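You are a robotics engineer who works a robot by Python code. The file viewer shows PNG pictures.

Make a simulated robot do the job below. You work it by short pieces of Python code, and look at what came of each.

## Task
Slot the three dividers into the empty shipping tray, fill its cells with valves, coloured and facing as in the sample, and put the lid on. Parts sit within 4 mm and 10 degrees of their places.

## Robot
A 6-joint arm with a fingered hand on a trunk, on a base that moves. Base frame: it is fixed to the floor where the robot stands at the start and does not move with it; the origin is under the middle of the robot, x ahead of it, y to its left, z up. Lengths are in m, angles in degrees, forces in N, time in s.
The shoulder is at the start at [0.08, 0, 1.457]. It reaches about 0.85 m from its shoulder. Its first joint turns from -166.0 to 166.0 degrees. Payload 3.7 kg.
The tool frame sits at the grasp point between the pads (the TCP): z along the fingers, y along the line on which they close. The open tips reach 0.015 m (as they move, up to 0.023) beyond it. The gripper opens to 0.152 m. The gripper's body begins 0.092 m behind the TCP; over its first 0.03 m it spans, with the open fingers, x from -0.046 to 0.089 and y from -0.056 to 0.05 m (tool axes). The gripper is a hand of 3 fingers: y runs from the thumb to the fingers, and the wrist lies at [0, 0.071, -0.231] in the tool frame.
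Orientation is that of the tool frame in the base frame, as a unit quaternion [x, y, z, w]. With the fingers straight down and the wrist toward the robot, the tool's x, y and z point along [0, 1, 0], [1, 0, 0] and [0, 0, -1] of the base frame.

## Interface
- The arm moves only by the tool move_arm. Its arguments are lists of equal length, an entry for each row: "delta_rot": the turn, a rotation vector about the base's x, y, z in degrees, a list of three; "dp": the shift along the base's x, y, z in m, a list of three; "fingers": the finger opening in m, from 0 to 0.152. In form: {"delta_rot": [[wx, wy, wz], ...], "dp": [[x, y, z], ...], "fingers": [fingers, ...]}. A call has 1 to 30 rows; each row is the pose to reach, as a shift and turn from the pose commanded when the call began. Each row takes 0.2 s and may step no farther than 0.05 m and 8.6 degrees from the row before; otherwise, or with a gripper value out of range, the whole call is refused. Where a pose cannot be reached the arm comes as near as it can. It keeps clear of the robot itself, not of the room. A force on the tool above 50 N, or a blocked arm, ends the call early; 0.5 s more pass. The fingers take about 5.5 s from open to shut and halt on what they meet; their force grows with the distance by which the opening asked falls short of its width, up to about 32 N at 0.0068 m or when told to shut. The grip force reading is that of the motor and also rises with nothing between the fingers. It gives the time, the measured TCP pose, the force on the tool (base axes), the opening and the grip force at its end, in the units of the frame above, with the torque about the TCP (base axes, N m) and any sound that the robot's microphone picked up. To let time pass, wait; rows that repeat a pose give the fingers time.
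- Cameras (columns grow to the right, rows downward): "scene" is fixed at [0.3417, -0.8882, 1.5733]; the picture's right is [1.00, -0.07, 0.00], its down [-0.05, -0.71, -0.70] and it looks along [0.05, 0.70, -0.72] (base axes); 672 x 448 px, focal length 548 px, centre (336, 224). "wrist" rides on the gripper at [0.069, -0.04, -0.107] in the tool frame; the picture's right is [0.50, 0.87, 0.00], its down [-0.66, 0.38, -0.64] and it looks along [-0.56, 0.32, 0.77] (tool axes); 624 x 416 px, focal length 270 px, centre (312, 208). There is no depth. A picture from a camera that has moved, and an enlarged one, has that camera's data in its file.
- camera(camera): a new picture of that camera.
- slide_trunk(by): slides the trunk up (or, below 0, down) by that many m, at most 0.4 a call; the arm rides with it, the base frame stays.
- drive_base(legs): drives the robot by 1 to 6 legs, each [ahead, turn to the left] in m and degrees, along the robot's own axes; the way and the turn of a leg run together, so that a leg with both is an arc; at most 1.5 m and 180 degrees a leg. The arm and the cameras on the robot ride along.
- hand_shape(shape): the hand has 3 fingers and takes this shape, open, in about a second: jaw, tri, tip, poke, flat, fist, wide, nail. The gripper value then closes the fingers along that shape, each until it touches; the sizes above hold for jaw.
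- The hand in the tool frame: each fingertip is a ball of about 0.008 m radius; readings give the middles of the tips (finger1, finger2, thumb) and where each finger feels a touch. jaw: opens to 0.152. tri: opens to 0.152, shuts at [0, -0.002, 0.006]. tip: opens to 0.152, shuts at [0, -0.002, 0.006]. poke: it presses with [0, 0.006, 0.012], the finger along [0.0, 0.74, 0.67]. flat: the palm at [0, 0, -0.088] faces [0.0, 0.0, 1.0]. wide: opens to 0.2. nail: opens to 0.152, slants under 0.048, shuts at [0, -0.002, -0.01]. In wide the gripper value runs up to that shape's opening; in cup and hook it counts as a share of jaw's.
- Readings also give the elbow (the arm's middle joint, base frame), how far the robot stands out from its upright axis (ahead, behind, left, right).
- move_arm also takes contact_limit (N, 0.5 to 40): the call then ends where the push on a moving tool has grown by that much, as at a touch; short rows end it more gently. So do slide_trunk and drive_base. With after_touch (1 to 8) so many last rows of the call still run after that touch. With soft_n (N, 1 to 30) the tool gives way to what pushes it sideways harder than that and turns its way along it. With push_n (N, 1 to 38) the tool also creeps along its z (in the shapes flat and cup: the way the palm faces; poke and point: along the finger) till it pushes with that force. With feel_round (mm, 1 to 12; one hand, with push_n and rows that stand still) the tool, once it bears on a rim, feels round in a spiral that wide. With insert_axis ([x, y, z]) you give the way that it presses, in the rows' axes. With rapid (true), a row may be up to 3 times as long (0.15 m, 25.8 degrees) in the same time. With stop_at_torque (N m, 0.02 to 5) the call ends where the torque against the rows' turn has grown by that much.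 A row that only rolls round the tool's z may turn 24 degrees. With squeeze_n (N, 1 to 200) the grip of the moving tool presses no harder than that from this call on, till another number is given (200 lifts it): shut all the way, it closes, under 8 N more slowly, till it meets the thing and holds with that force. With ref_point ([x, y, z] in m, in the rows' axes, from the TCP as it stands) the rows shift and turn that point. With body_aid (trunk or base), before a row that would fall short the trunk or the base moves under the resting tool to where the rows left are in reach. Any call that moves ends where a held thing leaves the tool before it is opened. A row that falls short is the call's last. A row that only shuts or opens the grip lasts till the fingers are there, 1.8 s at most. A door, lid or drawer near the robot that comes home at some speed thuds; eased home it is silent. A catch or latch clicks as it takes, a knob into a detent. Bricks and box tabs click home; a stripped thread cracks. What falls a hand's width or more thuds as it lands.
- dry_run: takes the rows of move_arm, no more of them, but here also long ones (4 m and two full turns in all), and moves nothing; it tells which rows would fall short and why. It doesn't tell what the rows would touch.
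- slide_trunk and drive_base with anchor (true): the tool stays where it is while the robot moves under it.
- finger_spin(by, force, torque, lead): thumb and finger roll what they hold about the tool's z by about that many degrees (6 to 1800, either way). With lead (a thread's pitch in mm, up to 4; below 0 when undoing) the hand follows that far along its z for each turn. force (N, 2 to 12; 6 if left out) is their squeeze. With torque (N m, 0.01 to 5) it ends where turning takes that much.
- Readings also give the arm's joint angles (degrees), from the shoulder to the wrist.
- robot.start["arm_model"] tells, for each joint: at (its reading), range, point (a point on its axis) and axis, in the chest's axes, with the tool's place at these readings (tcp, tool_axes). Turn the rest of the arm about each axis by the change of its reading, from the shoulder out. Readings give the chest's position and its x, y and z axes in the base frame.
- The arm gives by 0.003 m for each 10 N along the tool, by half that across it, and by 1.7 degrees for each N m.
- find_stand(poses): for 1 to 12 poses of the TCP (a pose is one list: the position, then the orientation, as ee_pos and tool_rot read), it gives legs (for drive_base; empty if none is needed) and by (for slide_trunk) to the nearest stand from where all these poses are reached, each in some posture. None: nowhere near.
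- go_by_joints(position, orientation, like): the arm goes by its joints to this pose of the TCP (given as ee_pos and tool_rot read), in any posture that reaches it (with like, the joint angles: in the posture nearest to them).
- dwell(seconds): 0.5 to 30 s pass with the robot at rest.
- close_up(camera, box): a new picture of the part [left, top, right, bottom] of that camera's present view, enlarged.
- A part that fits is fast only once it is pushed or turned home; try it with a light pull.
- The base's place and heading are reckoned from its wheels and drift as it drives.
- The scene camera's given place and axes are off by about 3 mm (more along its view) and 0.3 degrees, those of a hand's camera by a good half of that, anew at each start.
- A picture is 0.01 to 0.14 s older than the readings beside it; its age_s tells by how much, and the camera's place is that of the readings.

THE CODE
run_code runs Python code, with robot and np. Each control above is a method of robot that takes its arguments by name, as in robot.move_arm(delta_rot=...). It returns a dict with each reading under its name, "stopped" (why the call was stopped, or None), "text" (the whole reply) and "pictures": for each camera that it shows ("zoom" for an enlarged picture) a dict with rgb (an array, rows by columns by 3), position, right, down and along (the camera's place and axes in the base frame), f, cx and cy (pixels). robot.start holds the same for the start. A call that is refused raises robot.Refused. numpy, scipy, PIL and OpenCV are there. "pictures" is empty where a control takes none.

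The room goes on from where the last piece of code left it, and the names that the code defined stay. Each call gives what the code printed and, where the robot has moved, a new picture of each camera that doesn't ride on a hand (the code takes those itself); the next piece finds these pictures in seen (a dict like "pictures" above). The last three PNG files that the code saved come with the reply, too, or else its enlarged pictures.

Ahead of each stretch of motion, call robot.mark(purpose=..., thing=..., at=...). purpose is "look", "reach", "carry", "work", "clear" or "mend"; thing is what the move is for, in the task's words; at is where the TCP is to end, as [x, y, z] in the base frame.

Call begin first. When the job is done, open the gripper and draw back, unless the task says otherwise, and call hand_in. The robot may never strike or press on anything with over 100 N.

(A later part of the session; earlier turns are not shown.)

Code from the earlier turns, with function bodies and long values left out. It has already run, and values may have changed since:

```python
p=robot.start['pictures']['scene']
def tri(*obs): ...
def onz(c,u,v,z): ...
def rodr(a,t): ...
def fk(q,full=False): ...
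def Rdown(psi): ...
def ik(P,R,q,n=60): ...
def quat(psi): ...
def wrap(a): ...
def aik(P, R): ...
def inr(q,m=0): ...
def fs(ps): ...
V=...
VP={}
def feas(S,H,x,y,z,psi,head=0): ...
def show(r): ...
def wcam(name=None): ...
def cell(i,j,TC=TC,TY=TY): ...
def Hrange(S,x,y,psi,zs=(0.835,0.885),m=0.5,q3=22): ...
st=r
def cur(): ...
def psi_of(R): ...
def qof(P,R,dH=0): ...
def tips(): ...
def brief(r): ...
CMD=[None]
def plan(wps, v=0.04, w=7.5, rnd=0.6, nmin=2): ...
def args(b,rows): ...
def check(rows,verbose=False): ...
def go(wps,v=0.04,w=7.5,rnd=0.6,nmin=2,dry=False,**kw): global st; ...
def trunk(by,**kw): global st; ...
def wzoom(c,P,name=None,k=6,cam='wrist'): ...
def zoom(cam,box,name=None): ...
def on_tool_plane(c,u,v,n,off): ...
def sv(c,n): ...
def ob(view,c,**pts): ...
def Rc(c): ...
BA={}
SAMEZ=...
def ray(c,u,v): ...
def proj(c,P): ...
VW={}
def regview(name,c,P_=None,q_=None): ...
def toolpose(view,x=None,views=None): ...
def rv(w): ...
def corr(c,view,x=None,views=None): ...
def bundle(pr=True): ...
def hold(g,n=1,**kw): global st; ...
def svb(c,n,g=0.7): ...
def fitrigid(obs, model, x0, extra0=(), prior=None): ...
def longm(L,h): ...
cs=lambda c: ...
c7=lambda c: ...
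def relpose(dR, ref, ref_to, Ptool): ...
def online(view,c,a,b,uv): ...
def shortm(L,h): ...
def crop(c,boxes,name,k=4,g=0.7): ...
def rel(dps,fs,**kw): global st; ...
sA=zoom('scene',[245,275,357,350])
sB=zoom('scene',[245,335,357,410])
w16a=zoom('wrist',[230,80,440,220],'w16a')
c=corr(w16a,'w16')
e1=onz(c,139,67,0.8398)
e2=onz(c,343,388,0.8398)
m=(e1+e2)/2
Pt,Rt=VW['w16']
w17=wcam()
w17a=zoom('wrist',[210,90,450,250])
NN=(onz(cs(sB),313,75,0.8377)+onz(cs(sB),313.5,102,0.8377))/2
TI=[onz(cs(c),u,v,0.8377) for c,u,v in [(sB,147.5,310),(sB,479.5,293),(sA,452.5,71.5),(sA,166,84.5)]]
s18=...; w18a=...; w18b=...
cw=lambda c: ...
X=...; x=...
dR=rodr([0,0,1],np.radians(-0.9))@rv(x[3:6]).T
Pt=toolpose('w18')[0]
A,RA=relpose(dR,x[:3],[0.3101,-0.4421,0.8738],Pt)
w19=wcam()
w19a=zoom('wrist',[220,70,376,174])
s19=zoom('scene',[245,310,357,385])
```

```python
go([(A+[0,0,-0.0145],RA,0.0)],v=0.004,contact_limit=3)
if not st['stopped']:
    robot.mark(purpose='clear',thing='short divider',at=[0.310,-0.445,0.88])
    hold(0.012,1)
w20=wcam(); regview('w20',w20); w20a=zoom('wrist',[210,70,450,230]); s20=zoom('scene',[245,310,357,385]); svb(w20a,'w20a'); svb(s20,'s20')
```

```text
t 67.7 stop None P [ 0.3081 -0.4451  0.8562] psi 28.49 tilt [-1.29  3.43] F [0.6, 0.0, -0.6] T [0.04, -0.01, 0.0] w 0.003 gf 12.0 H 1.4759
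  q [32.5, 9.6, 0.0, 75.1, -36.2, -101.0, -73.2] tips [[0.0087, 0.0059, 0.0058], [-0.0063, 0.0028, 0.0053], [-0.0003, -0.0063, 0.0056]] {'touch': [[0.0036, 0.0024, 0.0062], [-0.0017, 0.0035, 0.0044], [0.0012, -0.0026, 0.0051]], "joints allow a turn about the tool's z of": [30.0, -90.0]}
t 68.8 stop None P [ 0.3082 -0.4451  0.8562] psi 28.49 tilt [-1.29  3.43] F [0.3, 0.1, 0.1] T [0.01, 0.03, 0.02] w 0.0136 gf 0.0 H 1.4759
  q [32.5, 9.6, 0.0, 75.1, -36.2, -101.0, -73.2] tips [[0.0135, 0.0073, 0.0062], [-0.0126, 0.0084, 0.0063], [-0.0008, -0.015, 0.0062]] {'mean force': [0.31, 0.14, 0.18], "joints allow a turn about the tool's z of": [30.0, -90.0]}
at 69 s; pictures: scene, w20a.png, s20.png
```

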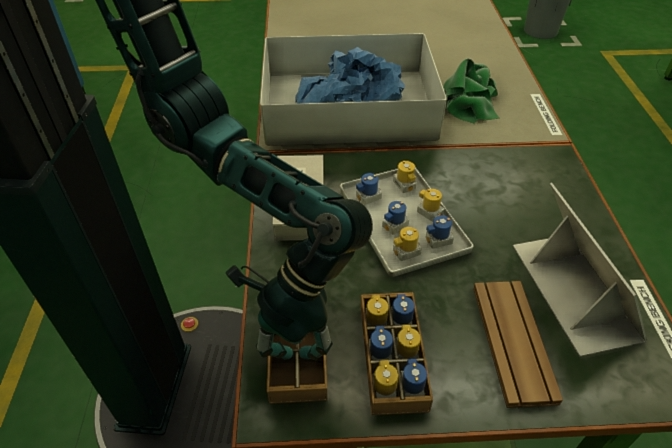

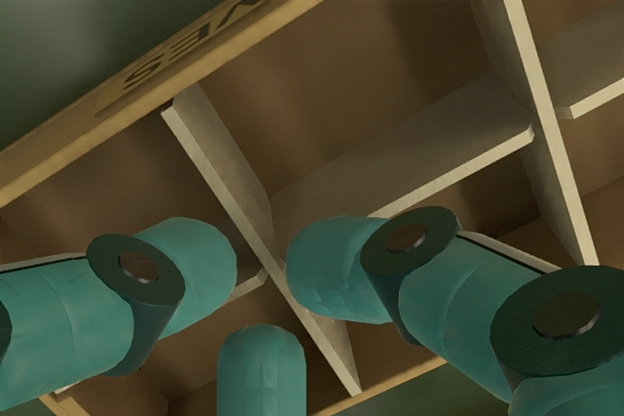

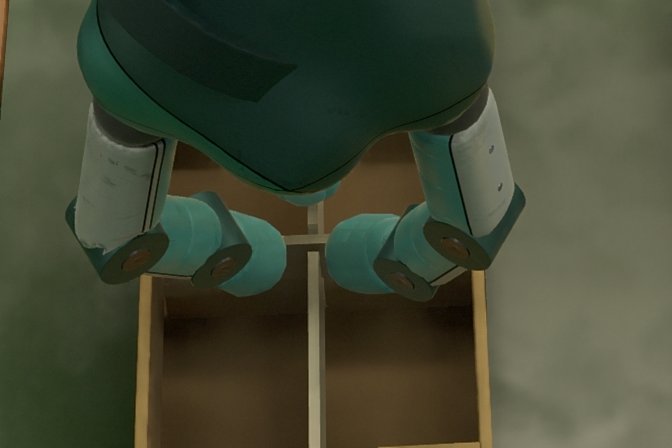

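```python
PT_=BA['pts']
for k,(c,h,a,b) in V.items():
    A_=onz(cs(c),*a,PT_['b1'][2]+0.002);B_=onz(cs(c),*b,PT_['b1'][2]+0.002)
    VP[k]=(PT_[k][0],PT_[k][1],float(np.degrees(np.arctan2(A_[1]-B_[1],A_[0]-B_[0])))%360); print(k,np.round(VP[k],4),PT_[k][2].round(4))
print({k:PT_[k].round(4) for k in PT_ if k[0]=='h' or k in('sNL','sFL','sFR')})
TC=np.array([0.3105,-0.4126]); TY=-0.9
H0=st['chest position'][2]
def Hr(x,y,psi,zs):
    ok=[]
    for H in np.arange(1.30,1.481,0.01):
        qs=[qof([x,y,z],Rdown(psi),H-H0) for z in zs]
        if all(q is not None and inr(q,0.5) and q[2]>24 for q in qs): ok.append(int(round(H*100))-100)
    return '%d-%d'%(ok[0],ok[-1]) if ok else '  -  '
PS=[-8,66,70,75,90,105,112,186,190,195,210,225,232]
print('psi_f   ',' '.join('%5d'%a for a in PS))
for j in (1,0,-1):
    for i in (-1,1): print('%3d %3d '%(i,j),' '.join(Hr(*cell(i,j,TC,TY),a,(0.855,0.90)) for a in PS))
for k,v in VP.items(): print('%-8s'%k,' '.join(Hr(v[0],v[1],a+v[2]-89.1,(0.855,0.885)) for a in PS))
print('lid',[(a,Hr(0.324,-0.084,a-2.5,(0.82,0.87)),Hr(*TC,a-0.9,(0.84,0.89))) for a in (60,120,180,240,300)])
```

```text
b1 [ 4.625000e-01 -7.930000e-02  2.027586e+02] 0.8575
y1 [ 5.405000e-01 -4.680000e-02  2.918014e+02] 0.8575
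y2 [  0.5778  -0.133  131.137 ] 0.8575
b2 [ 5.048000e-01 -1.614000e-01  2.149074e+02] 0.8576
b3 [  0.581   -0.2063 191.5659] 0.8575
y3 [  0.516   -0.2311 198.4349] 0.8576
{'hFL': array([ 0.4398, -0.3834,  0.8581]), 'hFR': array([ 0.4814, -0.3842,  0.8581]), 'hML': array([ 0.4387, -0.4428,  0.8581]), 'hMR': array([ 0.4801, -0.4437,  0.8581]), 'hNL': array([ 0.4376, -0.5025,  0.8581]), 'hNR': array([ 0.4791, -0.5034,  0.8581]), 'sFL': array([ 0.4183, -0.3456,  0.8377]), 'sFR': array([ 0.5045, -0.3474,  0.8377]), 'sNL': array([ 0.4142, -0.5358,  0.8378])}
psi_f       -8    66    70    75    90   105   112   186   190   195   210   225   232
 -1   1    -   37-48 35-48 34-48 30-48 31-48 32-48 30-48 30-48 32-48 36-48 42-48 44-48
  1   1    -   38-48 36-48 35-48 30-48 30-48 30-48 30-48 30-48 30-48 34-48 39-48 41-48
 -1   0    -   33-48 31-48 30-48 30-48 30-48 30-48 31-48 32-48 33-48 38-48 44-48 46-48
  1   0    -   33-48 32-48 31-48 30-48 30-48 30-48 30-48 30-48 31-48 35-48 41-48 43-48
 -1  -1    -   30-48 30-48 30-48 30-48 30-48 30-48 31-48 32-48 34-48 39-48 45-48 47-48
  1  -1    -   30-48 30-48 30-48 30-48 30-48 30-48 30-48 30-48 31-48 36-48 42-48 44-48
b1       38-48 30-48 30-48 30-48   -   30-48 30-48 41-48 42-48 44-48 47-48   -     -  
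y1         -   30-48 30-48 30-48 33-47 38-45 39-44   -     -     -     -   42-42 41-43
y2         -   30-47 30-48 30-48 30-48 30-48 30-48 30-48 30-48 30-48 30-48 30-47 30-46
b2       30-48 40-48 30-48 30-48 30-48 30-48 30-48 46-48 47-48 47-48 48-48   -     -  
b3       30-47 30-48 44-48   -   30-48 30-48 30-48 37-43 38-42 38-41   -     -     -  
y3       30-48   -     -   30-48 30-48 30-48 30-48 44-48 45-48 46-48 47-47   -     -  
lid [(60, '  -  ', '34-48'), (120, '40-48', '30-48'), (180, '30-48', '30-48'), (240, '30-48', '46-48'), (300, '40-48', '  -  ')]
at 69 s; pictures: none, as the robot has not moved
```

```python
import cv2
SH=np.array(st['chest position'][:2])+0.08*np.array(st['chest axes'])[0,:2]
def ortho(c,ctr,z,half=0.04,res=0.0002):
    n=int(2*half/res); xs=ctr[0]+(np.arange(n)+.5-n/2)*res; ys=ctr[1]-(np.arange(n)+.5-n/2)*res
    X_,Y_=np.meshgrid(xs,ys); uv=proj(c,np.stack([X_,Y_,np.full_like(X_,z)],-1)).astype(np.float32)-0.5
    return cv2.remap(c['rgb'],uv[...,0],uv[...,1],cv2.INTER_LINEAR),X_,Y_
def findvalve(c,ctr,z,yaw):
    im,X_,Y_=ortho(c,ctr,z); hsv=cv2.cvtColor(cv2.GaussianBlur(im,(3,3),0),cv2.COLOR_RGB2HSV).astype(float)
    rr=np.hypot(X_-ctr[0],Y_-ctr[1]); m=(hsv[...,1]<95)&(rr<0.011)
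    if m.sum()<50: return None
    m&=hsv[...,2]>0.75*np.percentile(hsv[...,2][m],70)
    n,lab,stt,_=cv2.connectedComponentsWithStats(cv2.morphologyEx(m.astype(np.uint8),cv2.MORPH_OPEN,np.ones((5,5),np.uint8)))
    if n<2: return None
    m=lab==1+np.argmax(stt[1:,4]); h=np.array([X_[m].mean(),Y_[m].mean()]); area=m.sum()*0.04
    im2,X_,Y_=ortho(c,h,z+0.002); f=cv2.GaussianBlur(im2,(3,3),0).astype(float); ps=[]
    for s in (1,-1):
        q=h+s*0.011*np.array([np.cos(np.radians(yaw)),np.sin(np.radians(yaw))]); near=np.hypot(X_-q[0],Y_-q[1])<0.0045
        sc=cv2.blur(1.6*f[...,0]-f[...,1]-0.3*f[...,2],(13,13))*near; m2=sc>sc.max()-0.12*(sc.max()-np.median(sc[near])); ps.append(np.array([X_[m2].mean(),Y_[m2].mean()]))
    d=ps[0]-ps[1]
    return dict(xy=h.round(4),area=round(area,1),yaw=round(float(np.degrees(np.arctan2(d[1],d[0]))%360),1),pins=round(float(np.linalg.norm(d)),4),pinmid=((ps[0]+ps[1])/2-h).round(4))
NV=[20]
def wview(P,k=3):
    NV[0]+=1; name='w%d'%NV[0]; c=wcam(); regview(name,c); z=wzoom(corr(c,name),P,k=k); return name,corr(z,name)
for k in VP: print(k,findvalve(cs(V[k][0]),VP[k][:2],0.8575,VP[k][2]))
k='b1'; psf=71; psp=psf+VP[k][2]-89.1
robot.mark(purpose='reach',thing='blue valve',at=[VP[k][0],VP[k][1],0.855])
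P0,R0=CMD[0]
W=[(P0+[0,0,0.025],R0,0.046,0.02),([0.39,-0.26,0.905],105,0.046),([VP[k][0],VP[k][1],0.90],psp,0.046),([VP[k][0],VP[k][1],0.878],psp,0.046,0.015)]
b,rows=plan(W,w=8); print(len(rows),check(rows),robot.dry_run(**args(b,rows))['text'])
go(W,w=8)
nm,c=wview([VP[k][0],VP[k][1],0.8575]); sv(c,'c'); print(findvalve(c,VP[k][:2],0.8575,VP[k][2]),VW[nm][0],psi_of(VW[nm][1]))
sA=zoom('scene',[245,275,357,350]); sB=zoom('scene',[245,335,357,410]); svb(sA,'sA'); svb(sB,'sB')
```

```text
b1 {'xy': array([ 0.4626, -0.0789]), 'area': np.float64(83.3), 'yaw': 203.0, 'pins': 0.0221, 'pinmid': array([ 0.    , -0.0002])}
y1 {'xy': array([ 0.5404, -0.0466]), 'area': np.float64(83.0), 'yaw': 290.9, 'pins': 0.0218, 'pinmid': array([ 0.0001, -0.    ])}
y2 {'xy': array([ 0.5777, -0.1329]), 'area': np.float64(82.4), 'yaw': 130.7, 'pins': 0.0219, 'pinmid': array([0.0002, 0.0002])}
b2 {'xy': array([ 0.5048, -0.1615]), 'area': np.float64(83.3), 'yaw': 215.1, 'pins': 0.0221, 'pinmid': array([-0.    , -0.0001])}
b3 {'xy': array([ 0.5811, -0.2061]), 'area': np.float64(83.0), 'yaw': 192.1, 'pins': 0.022, 'pinmid': array([-0.0001, -0.0001])}
y3 {'xy': array([ 0.5161, -0.2308]), 'area': np.float64(82.6), 'yaw': 199.1, 'pins': 0.022, 'pinmid': array([-0.    ,  0.0002])}
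25 True every row is in reach
fingertips at the last pose, as now bent (base frame): [[0.455, -0.094, 0.871], [0.452, -0.068, 0.871], [0.476, -0.079, 0.871]]
t 74.3 stop None P [ 0.4606 -0.0808  0.8769] psi -175.22 tilt [-0.39 -0.26] F [0.2, -0.2, 0.5] T [0.0, 0.02, 0.0] w 0.0455 gf 0.0 H 1.4759
  q [-30.4, 0.3, 0.0, 91.6, -13.3, -54.4, -159.3] tips [[0.0269, 0.0155, 0.0062], [-0.027, 0.0158, 0.0055], [-0.0003, -0.0308, 0.0061]] {"joints allow a turn about the tool's z of": [120.0, 0.0]}
{'xy': array([ 0.4636, -0.0793]), 'area': np.float64(82.8), 'yaw': 203.0, 'pins': 0.0221, 'pinmid': array([ 0.0001, -0.0001])} [ 0.46150386 -0.08016597  0.87723337] -175.18456876222876
at 74 s; pictures: scene, c.png, sA.png, sB.png
```

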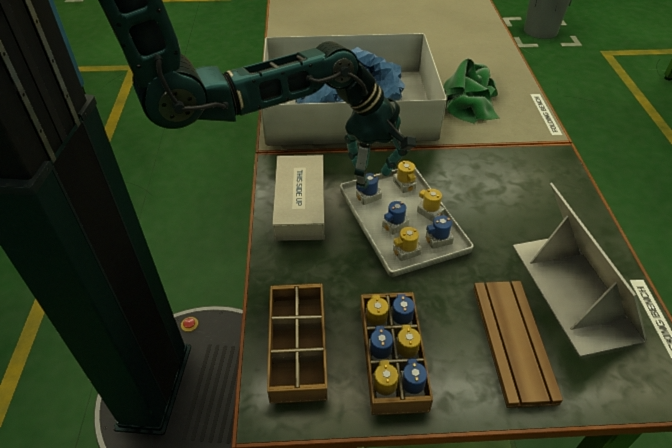

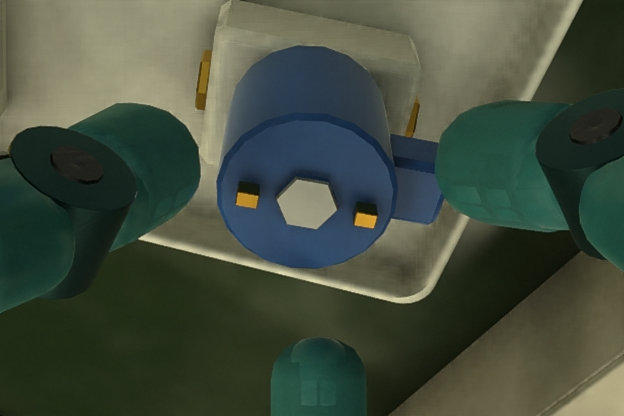

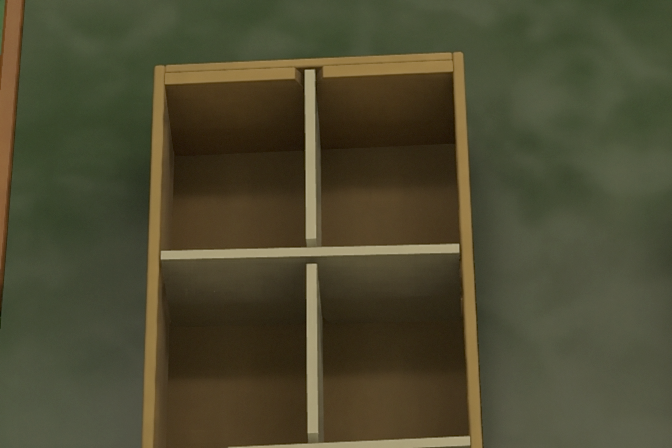

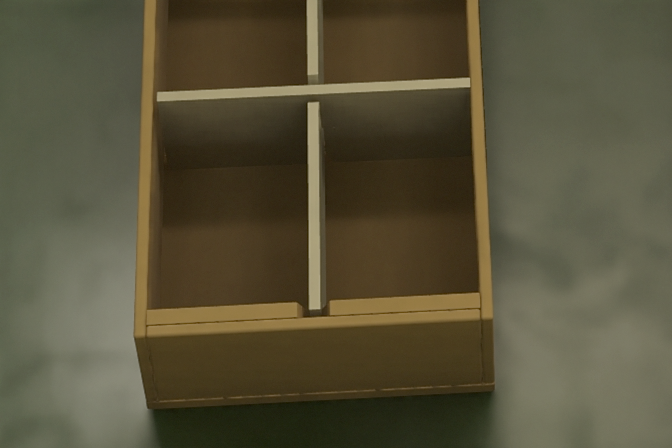

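```python
def grasp_valve(k,fv,nm,psp,zg=0.8552):
    Pt,Rt=VW[nm]; dR=Rdown(psp)@Rt.T
    A,RA=relpose(dR,Pt,[fv['xy'][0],fv['xy'][1],zg],Pt)
    go([(A+[0,0,0.012],RA,0.046),(A,RA,0.046)],v=0.01)
    hold(0.0,2,squeeze_n=15)
    nm2,c2=wview([fv['xy'][0],fv['xy'][1],0.8575]); f2=findvalve(c2,fv['xy'],0.8575,fv['yaw']); sv(c2,'g')
    print('gripped',f2,VW[nm2][0],psi_of(VW[nm2][1])); return nm2,f2
fv=findvalve(c,VP[k][:2],0.8575,VP[k][2])
nm2,f2=grasp_valve(k,fv,nm,psp)
```

```text
t 75.6 stop None P [ 0.4625 -0.0804  0.8557] psi -175.22 tilt [0.08 0.08] F [0.1, 0.0, 0.2] T [-0.02, 0.0, 0.01] w 0.0455 gf 0.0 H 1.4759
  q [-30.1, 0.6, 0.0, 86.3, -13.9, -48.8, -157.9] tips [[0.0269, 0.0155, 0.0062], [-0.027, 0.0158, 0.0055], [-0.0003, -0.0308, 0.0061]] {"joints allow a turn about the tool's z of": [340.0, 0.0]}
t 77.1 stop None P [ 0.4623 -0.0803  0.8555] psi -175.22 tilt [0.08 0.08] F [0.0, 0.0, 0.4] T [-0.02, -0.01, 0.02] w 0.0292 gf 11.3 H 1.4759
  q [-30.1, 0.6, 0.0, 86.3, -14.0, -48.7, -157.9] tips [[0.0183, 0.0116, 0.006], [-0.0199, 0.013, 0.0053], [0.0004, -0.0214, 0.0056]] {'mean force': [0.08, -0.16, 0.08], 'touch': [[0.0136, 0.0081, 0.0059], [-0.0152, 0.0097, 0.0061], [0.0015, -0.0179, 0.0064]], "joints allow a turn about the tool's z of": [340.0, 0.0]}
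gripped {'xy': array([ 0.4618, -0.0786]), 'area': np.float64(84.8), 'yaw': 202.7, 'pins': 0.0224, 'pinmid': array([ 0.    , -0.0001])} [ 0.46202187 -0.07987165  0.85560427] -175.22697349731467
at 77 s; pictures: scene, g.png
```

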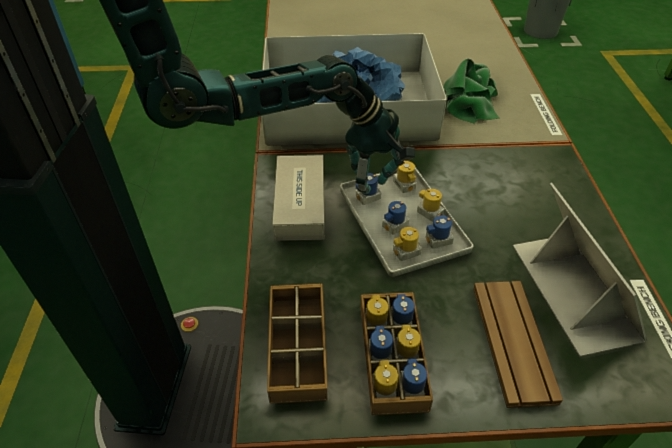

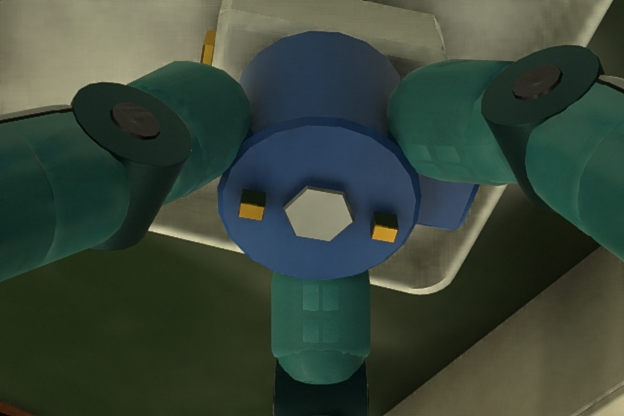

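```python
TC=np.array([0.3105,-0.4124]); TY=-0.88
def seat(i,j): return cell(i,j,TC,TY)+np.array([0,-0.0016])
def inhand(c,ctr,z,yaw):
    for _ in range(2):
        f=findvalve(c,ctr,z,yaw); s=np.sqrt(f['area']/83.0); z=c['position'][2]-(c['position'][2]-z)/s; ctr=f['xy']
    f=findvalve(c,ctr,z,yaw); f['z']=round(z,4); return f
def over_cell(i,j):
    P,_=cur(); nm,c=wview(P+[0,0,0.002],k=2.5); sv(c,'c')
    f=inhand(c,P[:2],P[2]+0.0025,89); sc=cs(wzoom(cs(p),P+[0,0,-0.025],'sc',k=5,cam='scene'))
    print('in hand',f,'tool',VW[nm][0].round(4),'seat',seat(i,j).round(4)); return nm,f,c,sc
i,j=-1,0; S_=seat(i,j); P0,R0=CMD[0]
robot.mark(purpose='carry',thing='blue valve',at=[S_[0],S_[1],0.856])
W=[(P0+[0,0,0.068],R0,0.0,0.018),([S_[0],S_[1],0.922],psf,0.0,0.035),([S_[0],S_[1],0.897],psf,0.0,0.015)]
b,rows=plan(W); print(len(rows),check(rows),robot.dry_run(**args(b,rows))['text'])
go(W)
nm,f,c,sc=over_cell(i,j)
```

```text
23 True every row is in reach
fingertips at the last pose, as now bent (base frame): [[0.273, -0.398, 0.89], [0.311, -0.41, 0.89], [0.281, -0.436, 0.89]]
t 82.2 stop None P [ 0.2876 -0.4136  0.8965] psi 71.24 tilt [0.04 0.23] F [0.4, 0.8, -2.0] T [0.01, 0.01, 0.02] w 0.0293 gf 15.2 H 1.4759
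  q [29.2, -8.2, 0.0, 104.6, -37.5, -83.0, -109.1] tips [[0.0183, 0.0116, 0.006], [-0.02, 0.0109, 0.0048], [0.0004, -0.0214, 0.0056]] {'touch': [[0.0134, 0.0078, 0.0061], [-0.0152, 0.0096, 0.0059], [0.0003, -0.0173, 0.0059]], "joints allow a turn about the tool's z of": [50.0, -50.0]}
in hand {'xy': array([ 0.2885, -0.4147]), 'area': np.float64(82.4), 'yaw': 88.7, 'pins': 0.0219, 'pinmid': array([-0.0001, -0.0001]), 'z': np.float64(0.9002)} tool [ 0.2885 -0.4142  0.8966] seat [ 0.2896 -0.4137]
at 82 s; pictures: scene, c.png, sc.png
```

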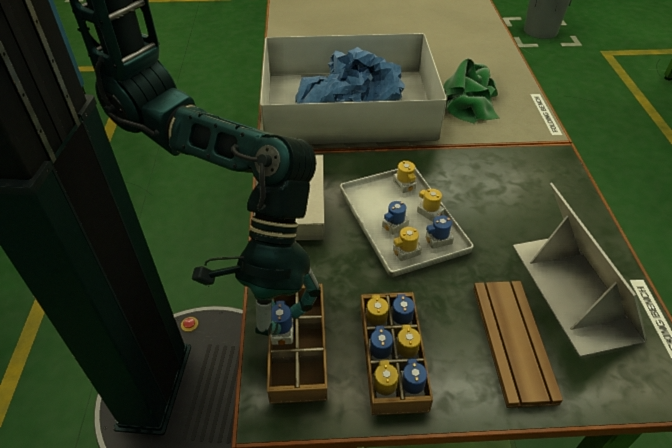

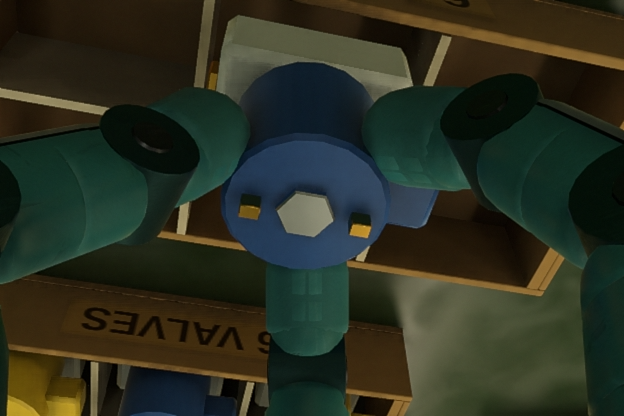

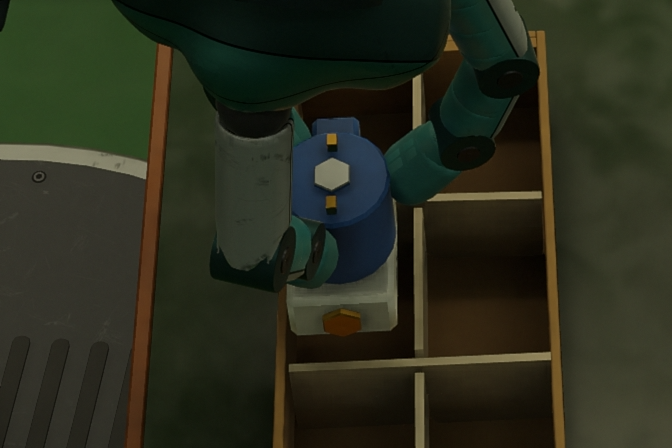

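```python
hx,e=tri((sc,332,174),(c,305,214)); print(hx,e,findvalve(sc,hx[:2],hx[2],89),'base edge',onz(sc,344,333.5,hx[2]-0.054))
def set_valve(nm,hx,yaw,i,j):
    Pt,Rt=VW[nm]; dR=rodr([0,0,1],np.radians(90+TY-yaw)); S_=seat(i,j)
    A,RA=relpose(dR,hx,[S_[0],S_[1],0.8581],Pt)
    go([(A+[0,0,0.035],RA,0.0),(A+[0,0,-0.002],RA,0.0)],v=0.005,contact_limit=3)
    return A,RA
A,RA=set_valve(nm,hx,f['yaw'],i,j)
nm,f,c,sc=over_cell(i,j)
```

```text
[ 0.2885 -0.4149  0.8995] [0.0001, 0.0001] {'xy': array([ 0.2884, -0.4149]), 'area': np.float64(83.0), 'yaw': 89.5, 'pins': 0.0222, 'pinmid': array([-0.    , -0.0002])} base edge [ 0.288  -0.4356  0.8455]
t 85.1 stop stopped in row 11: the force on the tool changed by as much as was asked; the commanded pose now lies on the row's line, as far along as the tool got P [ 0.2894 -0.4138  0.8547] psi 71.70 tilt [-0.08  0.24] F [0.4, -1.1, 0.5] T [-0.06, 0.03, 0.01] w 0.0295 gf 14.8 H 1.4759
  q [28.8, -7.4, 0.0, 94.7, -38.6, -75.7, -103.5] tips [[0.0183, 0.0116, 0.006], [-0.02, 0.0109, 0.0048], [0.0004, -0.0214, 0.0056]] {'touch': [[0.0139, 0.0081, 0.006], [-0.015, 0.0092, 0.0057], [0.0007, -0.0173, 0.0056]], "joints allow a turn about the tool's z of": [70.0, -50.0], 'stopped in row 11': "the force on the tool changed by as much as was asked; the commanded pose now lies on the row's line, as far along as the tool got"}
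in hand {'xy': array([ 0.2901, -0.4141]), 'area': np.float64(83.3), 'yaw': 89.4, 'pins': 0.022, 'pinmid': array([-0.0001, -0.0001]), 'z': np.float64(0.8584)} tool [ 0.2899 -0.4138  0.855 ] seat [ 0.2896 -0.4137]
at 85 s; pictures: scene, c.png, sc.png
```

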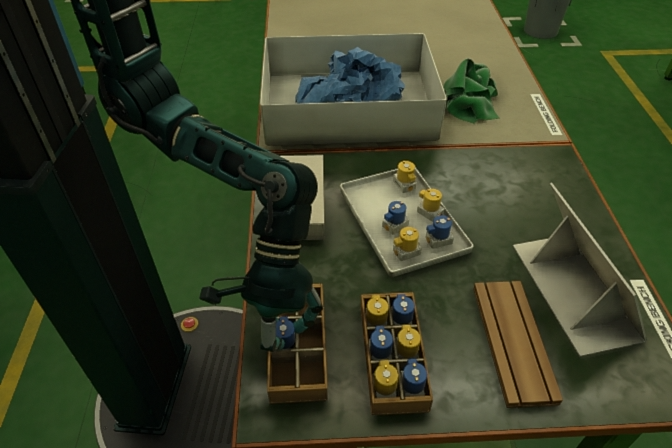

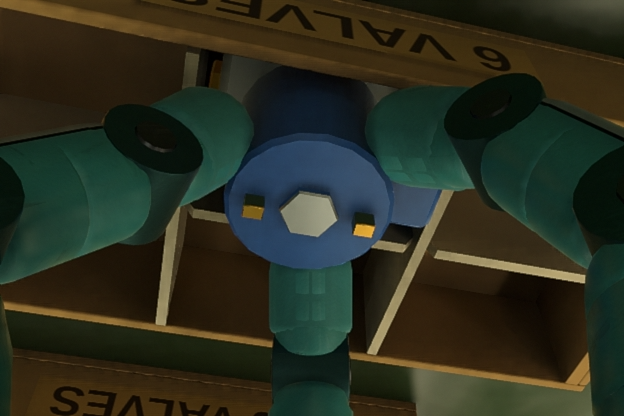

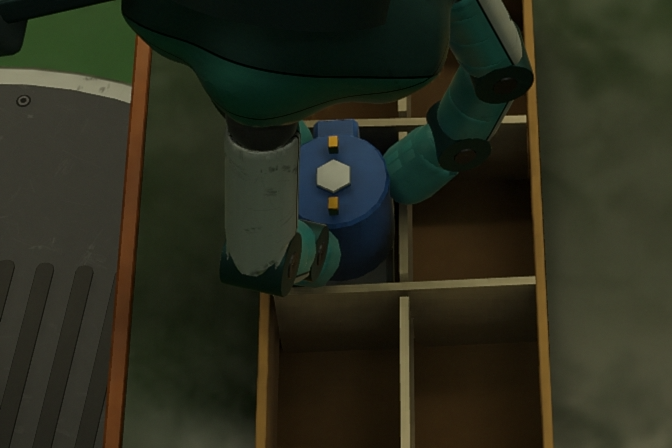

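```python
def release(nm,thing,g=0.042):
    CMD[0]=(VW[nm][0].copy(),VW[nm][1].copy()) if CMD[0] is None else CMD[0]
    robot.mark(purpose='clear',thing=thing,at=(CMD[0][0]+[0,0,0.03]).round(4).tolist())
    hold(g,1)
def look_valve(k):
    nm,c=wview([VP[k][0],VP[k][1],0.8575]); sv(c,'c'); fv=inhand(c,VP[k][:2],0.8575,VP[k][2]); print(k,fv,'expected',np.round(VP[k],4),'tool',VW[nm][0].round(4)); return nm,fv
release(nm,'blue valve')
k='y2'; psf=68; psp=psf+VP[k][2]-89.1
robot.mark(purpose='reach',thing='yellow valve',at=[VP[k][0],VP[k][1],0.856])
P0,R0=CMD[0]
W=[(P0+[0,0,0.035],R0,0.042,0.018),([VP[k][0]-0.01,VP[k][1]-0.01,0.90],psp,0.046),([VP[k][0]+0.001,VP[k][1],0.879],psp,0.046,0.015)]
go(W)
nm,fv=look_valve(k)
s=cs(zoom('scene',[245,295,357,370],'s')); print(findvalve(s,seat(-1,0),0.8581,89),seat(-1,0))
```

```text
t 86.3 stop None P [ 0.2893 -0.4137  0.8546] psi 71.81 tilt [-0.06  0.36] F [0.2, -0.4, -0.2] T [0.0, 0.04, 0.04] w 0.0417 gf 0.0 H 1.4759
  q [28.9, -7.4, 0.0, 94.7, -38.5, -75.6, -103.5] tips [[0.025, 0.0139, 0.0061], [-0.0256, 0.0144, 0.0066], [0.0005, -0.0291, 0.0066]] {'mean force': [0.02, -0.24, 0.24], "joints allow a turn about the tool's z of": [70.0, -50.0]}
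t 89.8 stop None P [ 0.5776 -0.1325  0.8783] psi 109.81 tilt [-0.21 -0.15] F [0.5, -0.1, -1.0] T [-0.02, 0.0, -0.01] w 0.046 gf 0.1 H 1.4759
  q [-25.1, 33.1, 0.0, 42.3, -41.2, -76.8, -83.3] tips [[0.0272, 0.0162, 0.0054], [-0.0273, 0.0163, 0.0058], [-0.0003, -0.0311, 0.0051]] {"joints allow a turn about the tool's z of": [20.0, -70.0]}
y2 {'xy': array([ 0.5779, -0.1335]), 'area': np.float64(83.2), 'yaw': 130.5, 'pins': 0.0222, 'pinmid': array([0.0001, 0.0001]), 'z': np.float64(0.8575)} expected [  0.5778  -0.133  131.137 ] tool [ 0.5788 -0.1328  0.879 ]
{'xy': array([ 0.2904, -0.4146]), 'area': np.float64(83.1), 'yaw': 89.9, 'pins': 0.022, 'pinmid': array([ 0.0001, -0.0001])} [ 0.28960247 -0.41367901]
at 90 s; pictures: scene, c.png, s.png
```

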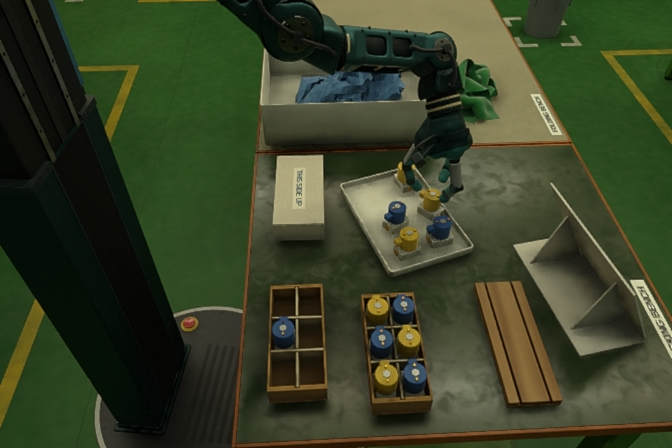

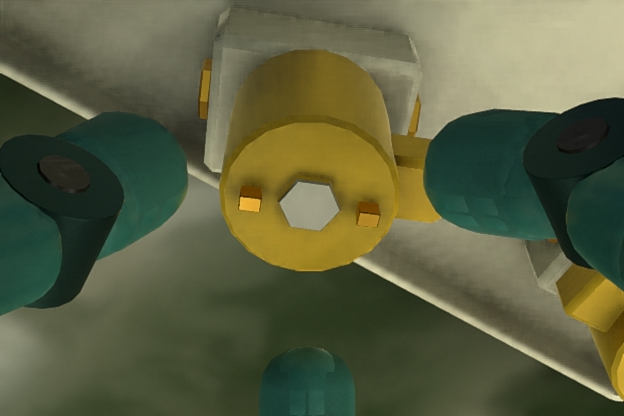

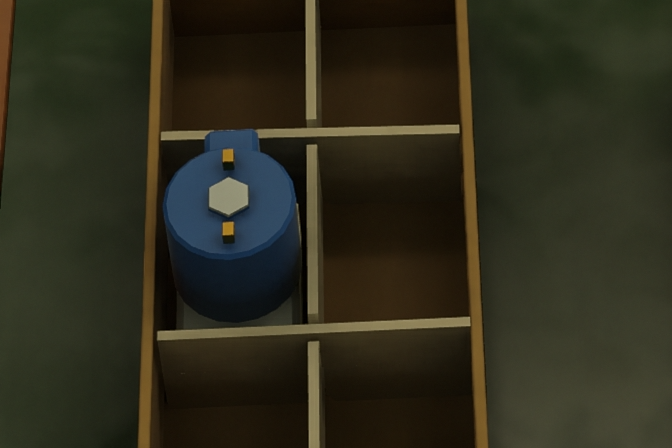

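```python
def seat(i,j): return cell(i,j,TC,TY)+np.array([0,-0.0012])
psp=psf+fv['yaw']-89.1
nm2,f2=grasp_valve(k,fv,nm,psp,0.856)
def held(): return st.get('touch') is not None and sum(t is not None for t in st['touch'])==3 and 0.026<st['grip_width']<0.035
assert held()
i,j=-1,1; S_=seat(i,j); P0,R0=CMD[0]
robot.mark(purpose='carry',thing='yellow valve',at=[S_[0],S_[1],0.856])
W=[(P0+[0,0,0.070],R0,0.0,0.018),([S_[0]+0.001,S_[1]+0.003,0.923],psf,0.0,0.035),([S_[0]+0.001,S_[1]+0.001,0.898],psf,0.0,0.015)]
go(W)
nm,f,c,sc=over_cell(i,j)
```

```text
t 91.2 stop None P [ 0.5773 -0.1344  0.8557] psi 109.81 tilt [-0.11 -0.02] F [0.2, -0.4, 0.6] T [0.0, -0.02, 0.0] w 0.046 gf 0.0 H 1.4759
  q [-25.0, 37.2, 0.0, 28.9, -43.1, -69.7, -76.8] tips [[0.0272, 0.0162, 0.0054], [-0.0273, 0.0163, 0.0058], [-0.0003, -0.0311, 0.0051]] {"joints allow a turn about the tool's z of": [0.0, -70.0]}
t 92.7 stop None P [ 0.5771 -0.1343  0.8552] psi 109.81 tilt [-0.11 -0.02] F [-0.5, 0.4, -0.3] T [0.02, -0.01, -0.03] w 0.0311 gf 10.6 H 1.4759
  q [-25.0, 37.2, 0.0, 28.6, -43.2, -69.6, -76.6] tips [[0.0196, 0.0111, 0.0061], [-0.0198, 0.0121, 0.0051], [-0.0001, -0.0214, 0.0058]] {'mean force': [-0.19, 0.08, -0.04], 'touch': [[0.0134, 0.0086, 0.0062], [-0.014, 0.0089, 0.0052], [0.0005, -0.0169, 0.006]], "joints allow a turn about the tool's z of": [0.0, -70.0]}
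gripped {'xy': array([ 0.5781, -0.1341]), 'area': np.float64(82.5), 'yaw': 130.8, 'pins': 0.0224, 'pinmid': array([0.0001, 0.0002])} [ 0.57767802 -0.13421575  0.85526204] 109.7745486944019
t 96.8 stop None P [ 0.2899 -0.3545  0.8979] psi 68.21 tilt [0. 0.] F [0.2, 0.3, -1.4] T [0.0, 0.01, 0.04] w 0.0308 gf 14.9 H 1.4759
  q [15.8, -12.6, 0.0, 108.7, -40.0, -92.9, -96.0] tips [[0.0196, 0.0111, 0.0061], [-0.0206, 0.011, 0.005], [-0.0001, -0.0214, 0.0058]] {'touch': [[0.0141, 0.0089, 0.0066], [-0.0152, 0.0091, 0.0046], [-0.0013, -0.0165, 0.0058]], "joints allow a turn about the tool's z of": [30.0, -60.0]}
in hand {'xy': array([ 0.2906, -0.3542]), 'area': np.float64(83.0), 'yaw': 83.5, 'pins': 0.022, 'pinmid': array([-0.0012,  0.0002]), 'z': np.float64(0.9)} tool [ 0.2904 -0.354   0.8974] seat [ 0.2905 -0.3535]
at 97 s; pictures: scene, g.png, c.png, sc.png
```

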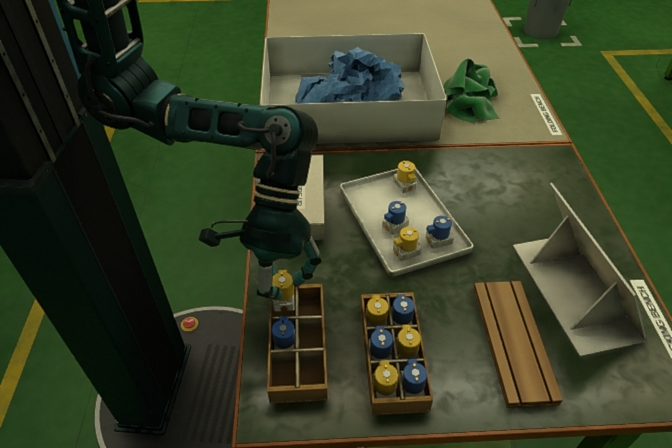

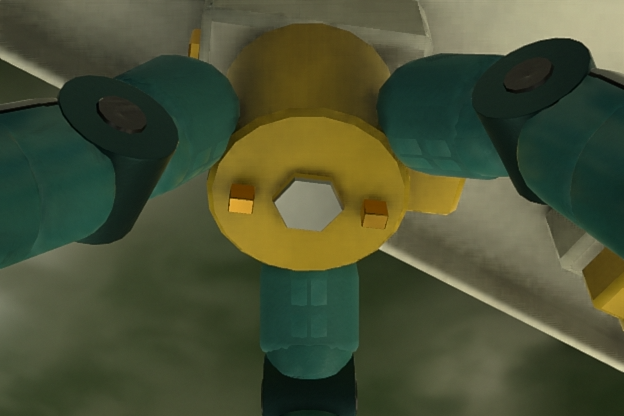

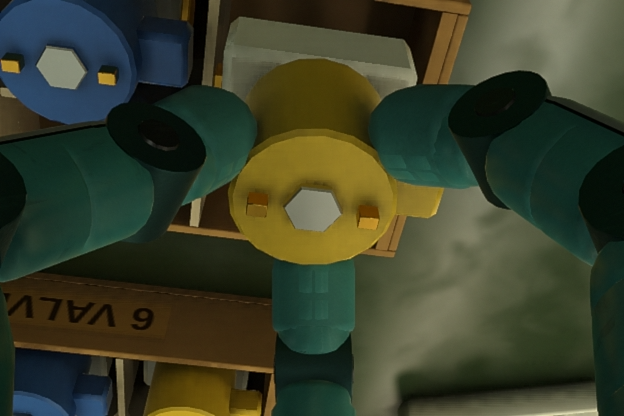

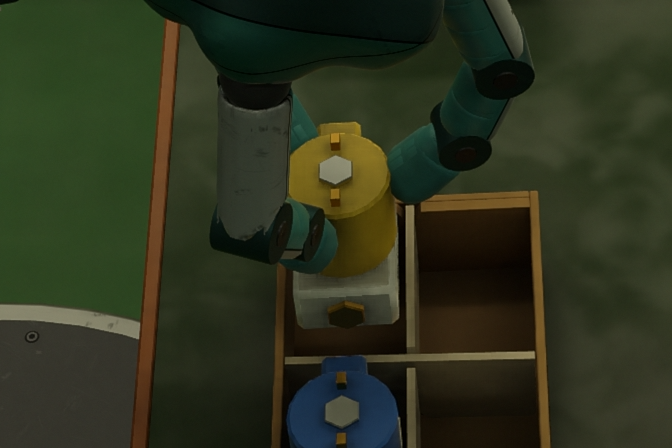

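```python
def best(f,sc):
    hx=np.array([f['xy'][0],f['xy'][1],f['z']]); g=findvalve(sc,hx[:2],hx[2],89); print('scene',g)
    ys=[a['yaw'] for a in (f,g) if a is not None and np.abs(a['pinmid']).max()<0.0005 and abs(a['area']-83)<5]
    return hx,(float(np.mean(ys)) if ys else 89.1)
hx,yw=best(f,sc); print(hx,yw)
A,RA=set_valve(nm,hx,yw,i,j)
nm,f,c,sc=over_cell(i,j)
```

```text
scene {'xy': array([ 0.2917, -0.3542]), 'area': np.float64(81.9), 'yaw': 89.7, 'pins': 0.0221, 'pinmid': array([-0., -0.])}
[ 0.2906 -0.3542  0.9   ] 89.7
t 99.6 stop stopped in row 11: the force on the tool changed by as much as was asked; the commanded pose now lies on the row's line, as far along as the tool got P [ 0.2921 -0.3528  0.8568] psi 67.16 tilt [-0.11  0.02] F [0.0, 1.0, -1.9] T [-0.01, -0.01, 0.04] w 0.0309 gf 14.8 H 1.4759
  q [15.4, -11.7, 0.0, 98.9, -40.1, -87.1, -89.3] tips [[0.0191, 0.0112, 0.0051], [-0.0206, 0.011, 0.005], [-0.0001, -0.0214, 0.0058]] {'touch': [[0.0141, 0.0074, 0.0052], [-0.0148, 0.0088, 0.0049], [-0.001, -0.0169, 0.0057]], "joints allow a turn about the tool's z of": [50.0, -60.0], 'stopped in row 11': "the force on the tool changed by as much as was asked; the commanded pose now lies on the row's line, as far along as the tool got"}
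in hand {'xy': array([ 0.2928, -0.353 ]), 'area': np.float64(83.9), 'yaw': 81.3, 'pins': 0.0222, 'pinmid': array([-0.0013,  0.0002]), 'z': np.float64(0.8585)} tool [ 0.2923 -0.3527  0.8562] seat [ 0.2905 -0.3535]
at 100 s; pictures: scene, c.png, sc.png
```

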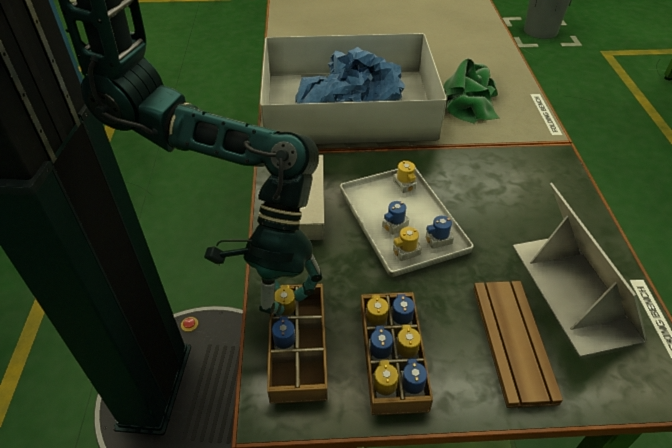

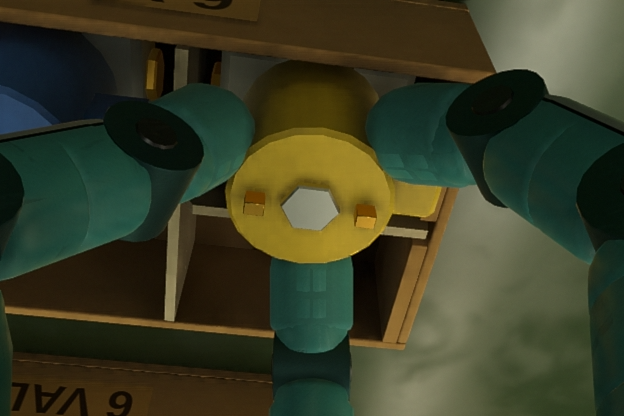

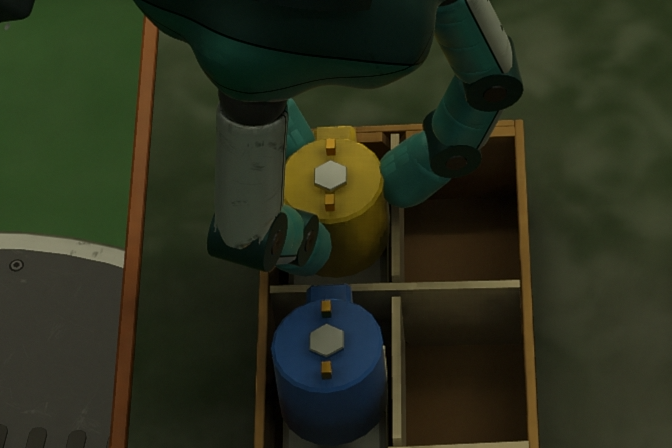

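```python
hx,yw=best(f,sc); print(tri((sc,330,176),(c,310,209)),findvalve(sc,seat(-1,0),0.8581,89))
print('tray inner FR',onz(sc,516,136,0.8377),PT_['viFR'])
```

```text
scene {'xy': array([ 0.2921, -0.3526]), 'area': np.float64(83.0), 'yaw': 88.9, 'pins': 0.0222, 'pinmid': array([-0.0001, -0.0001])}
(array([ 0.2921, -0.3533,  0.859 ]), [0.0002, 0.0002]) {'xy': array([ 0.2907, -0.4147]), 'area': np.float64(83.9), 'yaw': 89.8, 'pins': 0.022, 'pinmid': array([-0.0001, -0.0002])}
tray inner FR [ 0.3527 -0.3254  0.8377] [ 0.35185436 -0.32510258  0.83772111]
at 100 s; pictures: none, as the robot has not moved
```

```python
CMD[0]=(VW[nm][0].copy(),VW[nm][1].copy())
rel([[-0.0015,0,0],[-0.0015,0,-0.0008]],[0,0])
release(nm,'yellow valve',0.038)
s=cs(zoom('scene',[245,270,357,345],'s0')); print(findvalve(s,seat(-1,1),0.8581,89),seat(-1,1),findvalve(s,seat(-1,0),0.8581,89))
k='b3'; psf=67; psp=psf+192.1-89.1
print(qof([VP[k][0],VP[k][1],0.856],Rdown(psp)),qof([VP[k][0],VP[k][1],0.92],Rdown(psp)))
P0,R0=CMD[0]
W=[(P0+[0,0,0.035],R0,0.038,0.015),([VP[k][0]-0.01,VP[k][1]-0.005,0.90],psp-2,0.046),([VP[k][0]+0.001,VP[k][1],0.879],psp,0.046,0.015)]
b,rows=plan(W); print(len(rows),check(rows),robot.dry_run(**args(b,rows))['text'])
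```

```text
t 100.5 stop None P [ 0.2886 -0.3519  0.8553] psi 67.16 tilt [-0.16 -0.2 ] F [0.8, -0.4, -0.8] T [-0.03, 0.05, -0.02] w 0.0308 gf 15.2 H 1.4759
  q [15.6, -12.0, 0.0, 99.1, -40.1, -86.8, -89.3] tips [[0.0187, 0.0109, 0.0055], [-0.0206, 0.011, 0.005], [-0.0001, -0.0214, 0.0058]] {'touch': [[0.0143, 0.0082, 0.0064], [-0.0148, 0.0091, 0.0058], [-0.0012, -0.0175, 0.0067]], "joints allow a turn about the tool's z of": [50.0, -60.0]}
t 101.8 stop None P [ 0.2886 -0.3519  0.8552] psi 67.16 tilt [-0.16 -0.2 ] F [-0.8, 1.0, -0.1] T [0.0, 0.01, 0.02] w 0.0369 gf 0.1 H 1.4759
  q [15.6, -12.0, 0.0, 99.1, -40.1, -86.8, -89.3] tips [[0.0232, 0.0127, 0.0059], [-0.0239, 0.0131, 0.0058], [0.0003, -0.0258, 0.0063]] {'mean force': [-0.12, 0.02, -0.12], "joints allow a turn about the tool's z of": [50.0, -60.0]}
{'xy': array([ 0.29  , -0.3527]), 'area': np.float64(82.0), 'yaw': 88.7, 'pins': 0.022, 'pinmid': array([-0., -0.])} [ 0.29052089 -0.35348606] {'xy': array([ 0.2905, -0.4147]), 'area': np.float64(83.2), 'yaw': 89.8, 'pins': 0.0222, 'pinmid': array([ 0.    , -0.0001])}
[  -8.90101509   19.45974477   60.73710415   -9.87680777  -41.06170008
 -164.77470091] [  -8.90101509   17.27160906   78.24209183   -7.79262065  -56.20141952
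 -167.90035256]
20 True every row is in reach
fingertips at the last pose, as now bent (base frame): [[0.563, -0.226, 0.874], [0.571, -0.181, 0.874], [0.606, -0.21, 0.874]]
at 102 s; pictures: scene, s0.png
```

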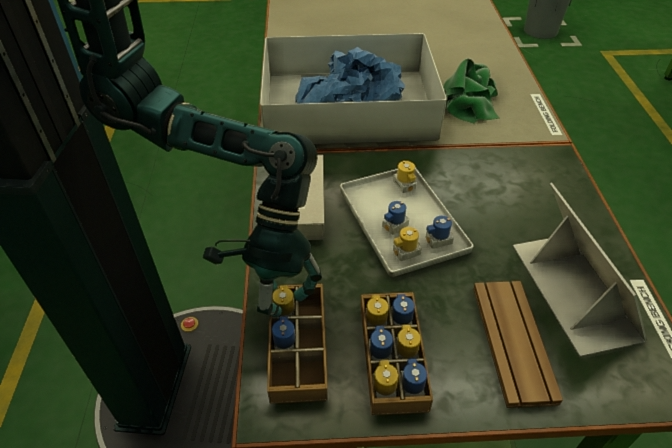

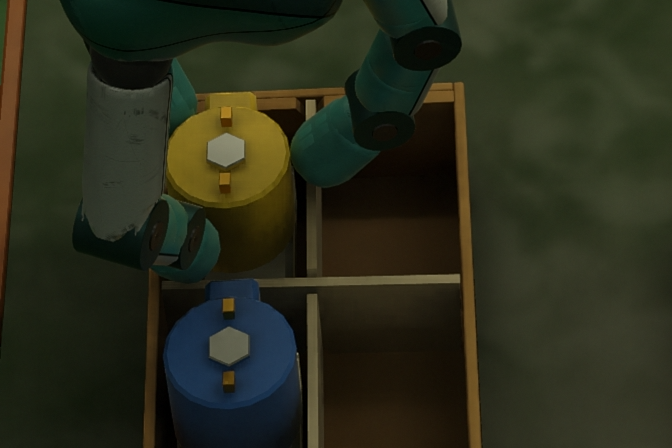

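```python
robot.mark(purpose='reach',thing='blue valve',at=[VP[k][0],VP[k][1],0.856])
W=[(P0+[0,0,0.006],R0,0.038,0.015),(P0+[0,0,0.035],R0,0.046,0.015)]+W[1:]
go(W)
nm,fv=look_valve(k)
assert np.linalg.norm(fv['xy']-VP[k][:2])<0.003
nm2,f2=grasp_valve(k,fv,nm,psp,0.856)
assert held()
i,j=1,1; S_=seat(i,j); P0,R0=CMD[0]
robot.mark(purpose='carry',thing='blue valve',at=[S_[0],S_[1],0.856])
W=[(P0+[0,0,0.070],R0,0.0,0.018),([S_[0]+0.002,S_[1]+0.003,0.923],psf,0.0,0.035),([S_[0]+0.001,S_[1]+0.001,0.898],psf,0.0,0.015)]
go(W)
nm,f,c,sc=over_cell(i,j); hx,yw=best(f,sc)
```

```text
t 106.2 stop None P [ 0.5804 -0.2049  0.88  ] psi 170.18 tilt [ 0.06 -0.25] F [0.3, -0.2, -0.1] T [0.01, 0.03, -0.06] w 0.046 gf 0.0 H 1.4759
  q [-9.2, 17.9, 0.0, 68.4, -9.2, -47.1, -166.0] tips [[0.0267, 0.0166, 0.0059], [-0.0271, 0.0166, 0.0058], [0.0002, -0.0307, 0.0059]] {"joints allow a turn about the tool's z of": [90.0, 0.0]}
b3 {'xy': array([ 0.5812, -0.206 ]), 'area': np.float64(82.7), 'yaw': 191.8, 'pins': 0.0222, 'pinmid': array([ 0.    , -0.0001]), 'z': np.float64(0.8577)} expected [  0.581   -0.2063 191.5659] tool [ 0.5809 -0.205   0.8803]
t 107.6 stop None P [ 0.5814 -0.2065  0.8568] psi 170.18 tilt [-0.21  0.42] F [-0.5, 0.9, 0.3] T [-0.01, -0.01, -0.03] w 0.046 gf 0.0 H 1.4759
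  q [-8.7, 19.6, 0.0, 60.6, -9.2, -41.2, -165.4] tips [[0.0267, 0.0166, 0.0059], [-0.0271, 0.0166, 0.0058], [0.0002, -0.0307, 0.0059]] {"joints allow a turn about the tool's z of": [70.0, 0.0]}
t 109.0 stop None P [ 0.58   -0.2057  0.8543] psi 170.02 tilt [-0.46  0.37] F [0.0, -0.2, 0.8] T [-0.01, -0.02, -0.01] w 0.0302 gf 15.2 H 1.4759
  q [-8.7, 19.4, 0.0, 60.8, -9.1, -41.3, -165.4] tips [[0.0181, 0.0108, 0.0064], [-0.0202, 0.0115, 0.0052], [0.0013, -0.0222, 0.0065]] {'mean force': [-0.04, -0.09, 0.03], 'touch': [[0.015, 0.0075, 0.0054], [-0.0153, 0.008, 0.0054], [0.0002, -0.0169, 0.0061]], "joints allow a turn about the tool's z of": [70.0, 0.0]}
gripped {'xy': array([ 0.5804, -0.2058]), 'area': np.float64(82.3), 'yaw': 192.0, 'pins': 0.022, 'pinmid': array([ 0.    , -0.0001])} [ 0.58031823 -0.20582034  0.85454128] 170.08681804056695
t 113.9 stop None P [ 0.3296 -0.352   0.8973] psi 67.51 tilt [-0.07  0.25] F [-0.9, 0.2, -1.5] T [-0.02, -0.02, -0.03] w 0.0299 gf 15.1 H 1.4759
  q [12.0, -6.3, 0.0, 103.0, -40.1, -96.4, -93.0] tips [[0.0181, 0.0108, 0.0064], [-0.0202, 0.0115, 0.0052], [0.0013, -0.0222, 0.0065]] {'touch': [[0.0141, 0.008, 0.007], [-0.0151, 0.0082, 0.0051], [-0.0005, -0.0172, 0.0054]], "joints allow a turn about the tool's z of": [30.0, -70.0]}
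in hand {'xy': array([ 0.3302, -0.352 ]), 'area': np.float64(83.6), 'yaw': 89.0, 'pins': 0.022, 'pinmid': array([-0.0002, -0.    ]), 'z': np.float64(0.9007)} tool [ 0.3303 -0.3519  0.8979] seat [ 0.3323 -0.3541]
scene {'xy': array([ 0.3315, -0.3522]), 'area': np.float64(83.1), 'yaw': 89.6, 'pins': 0.0222, 'pinmid': array([-0.    , -0.0002])}
at 114 s; pictures: scene, g.png, c.png, sc.png
```

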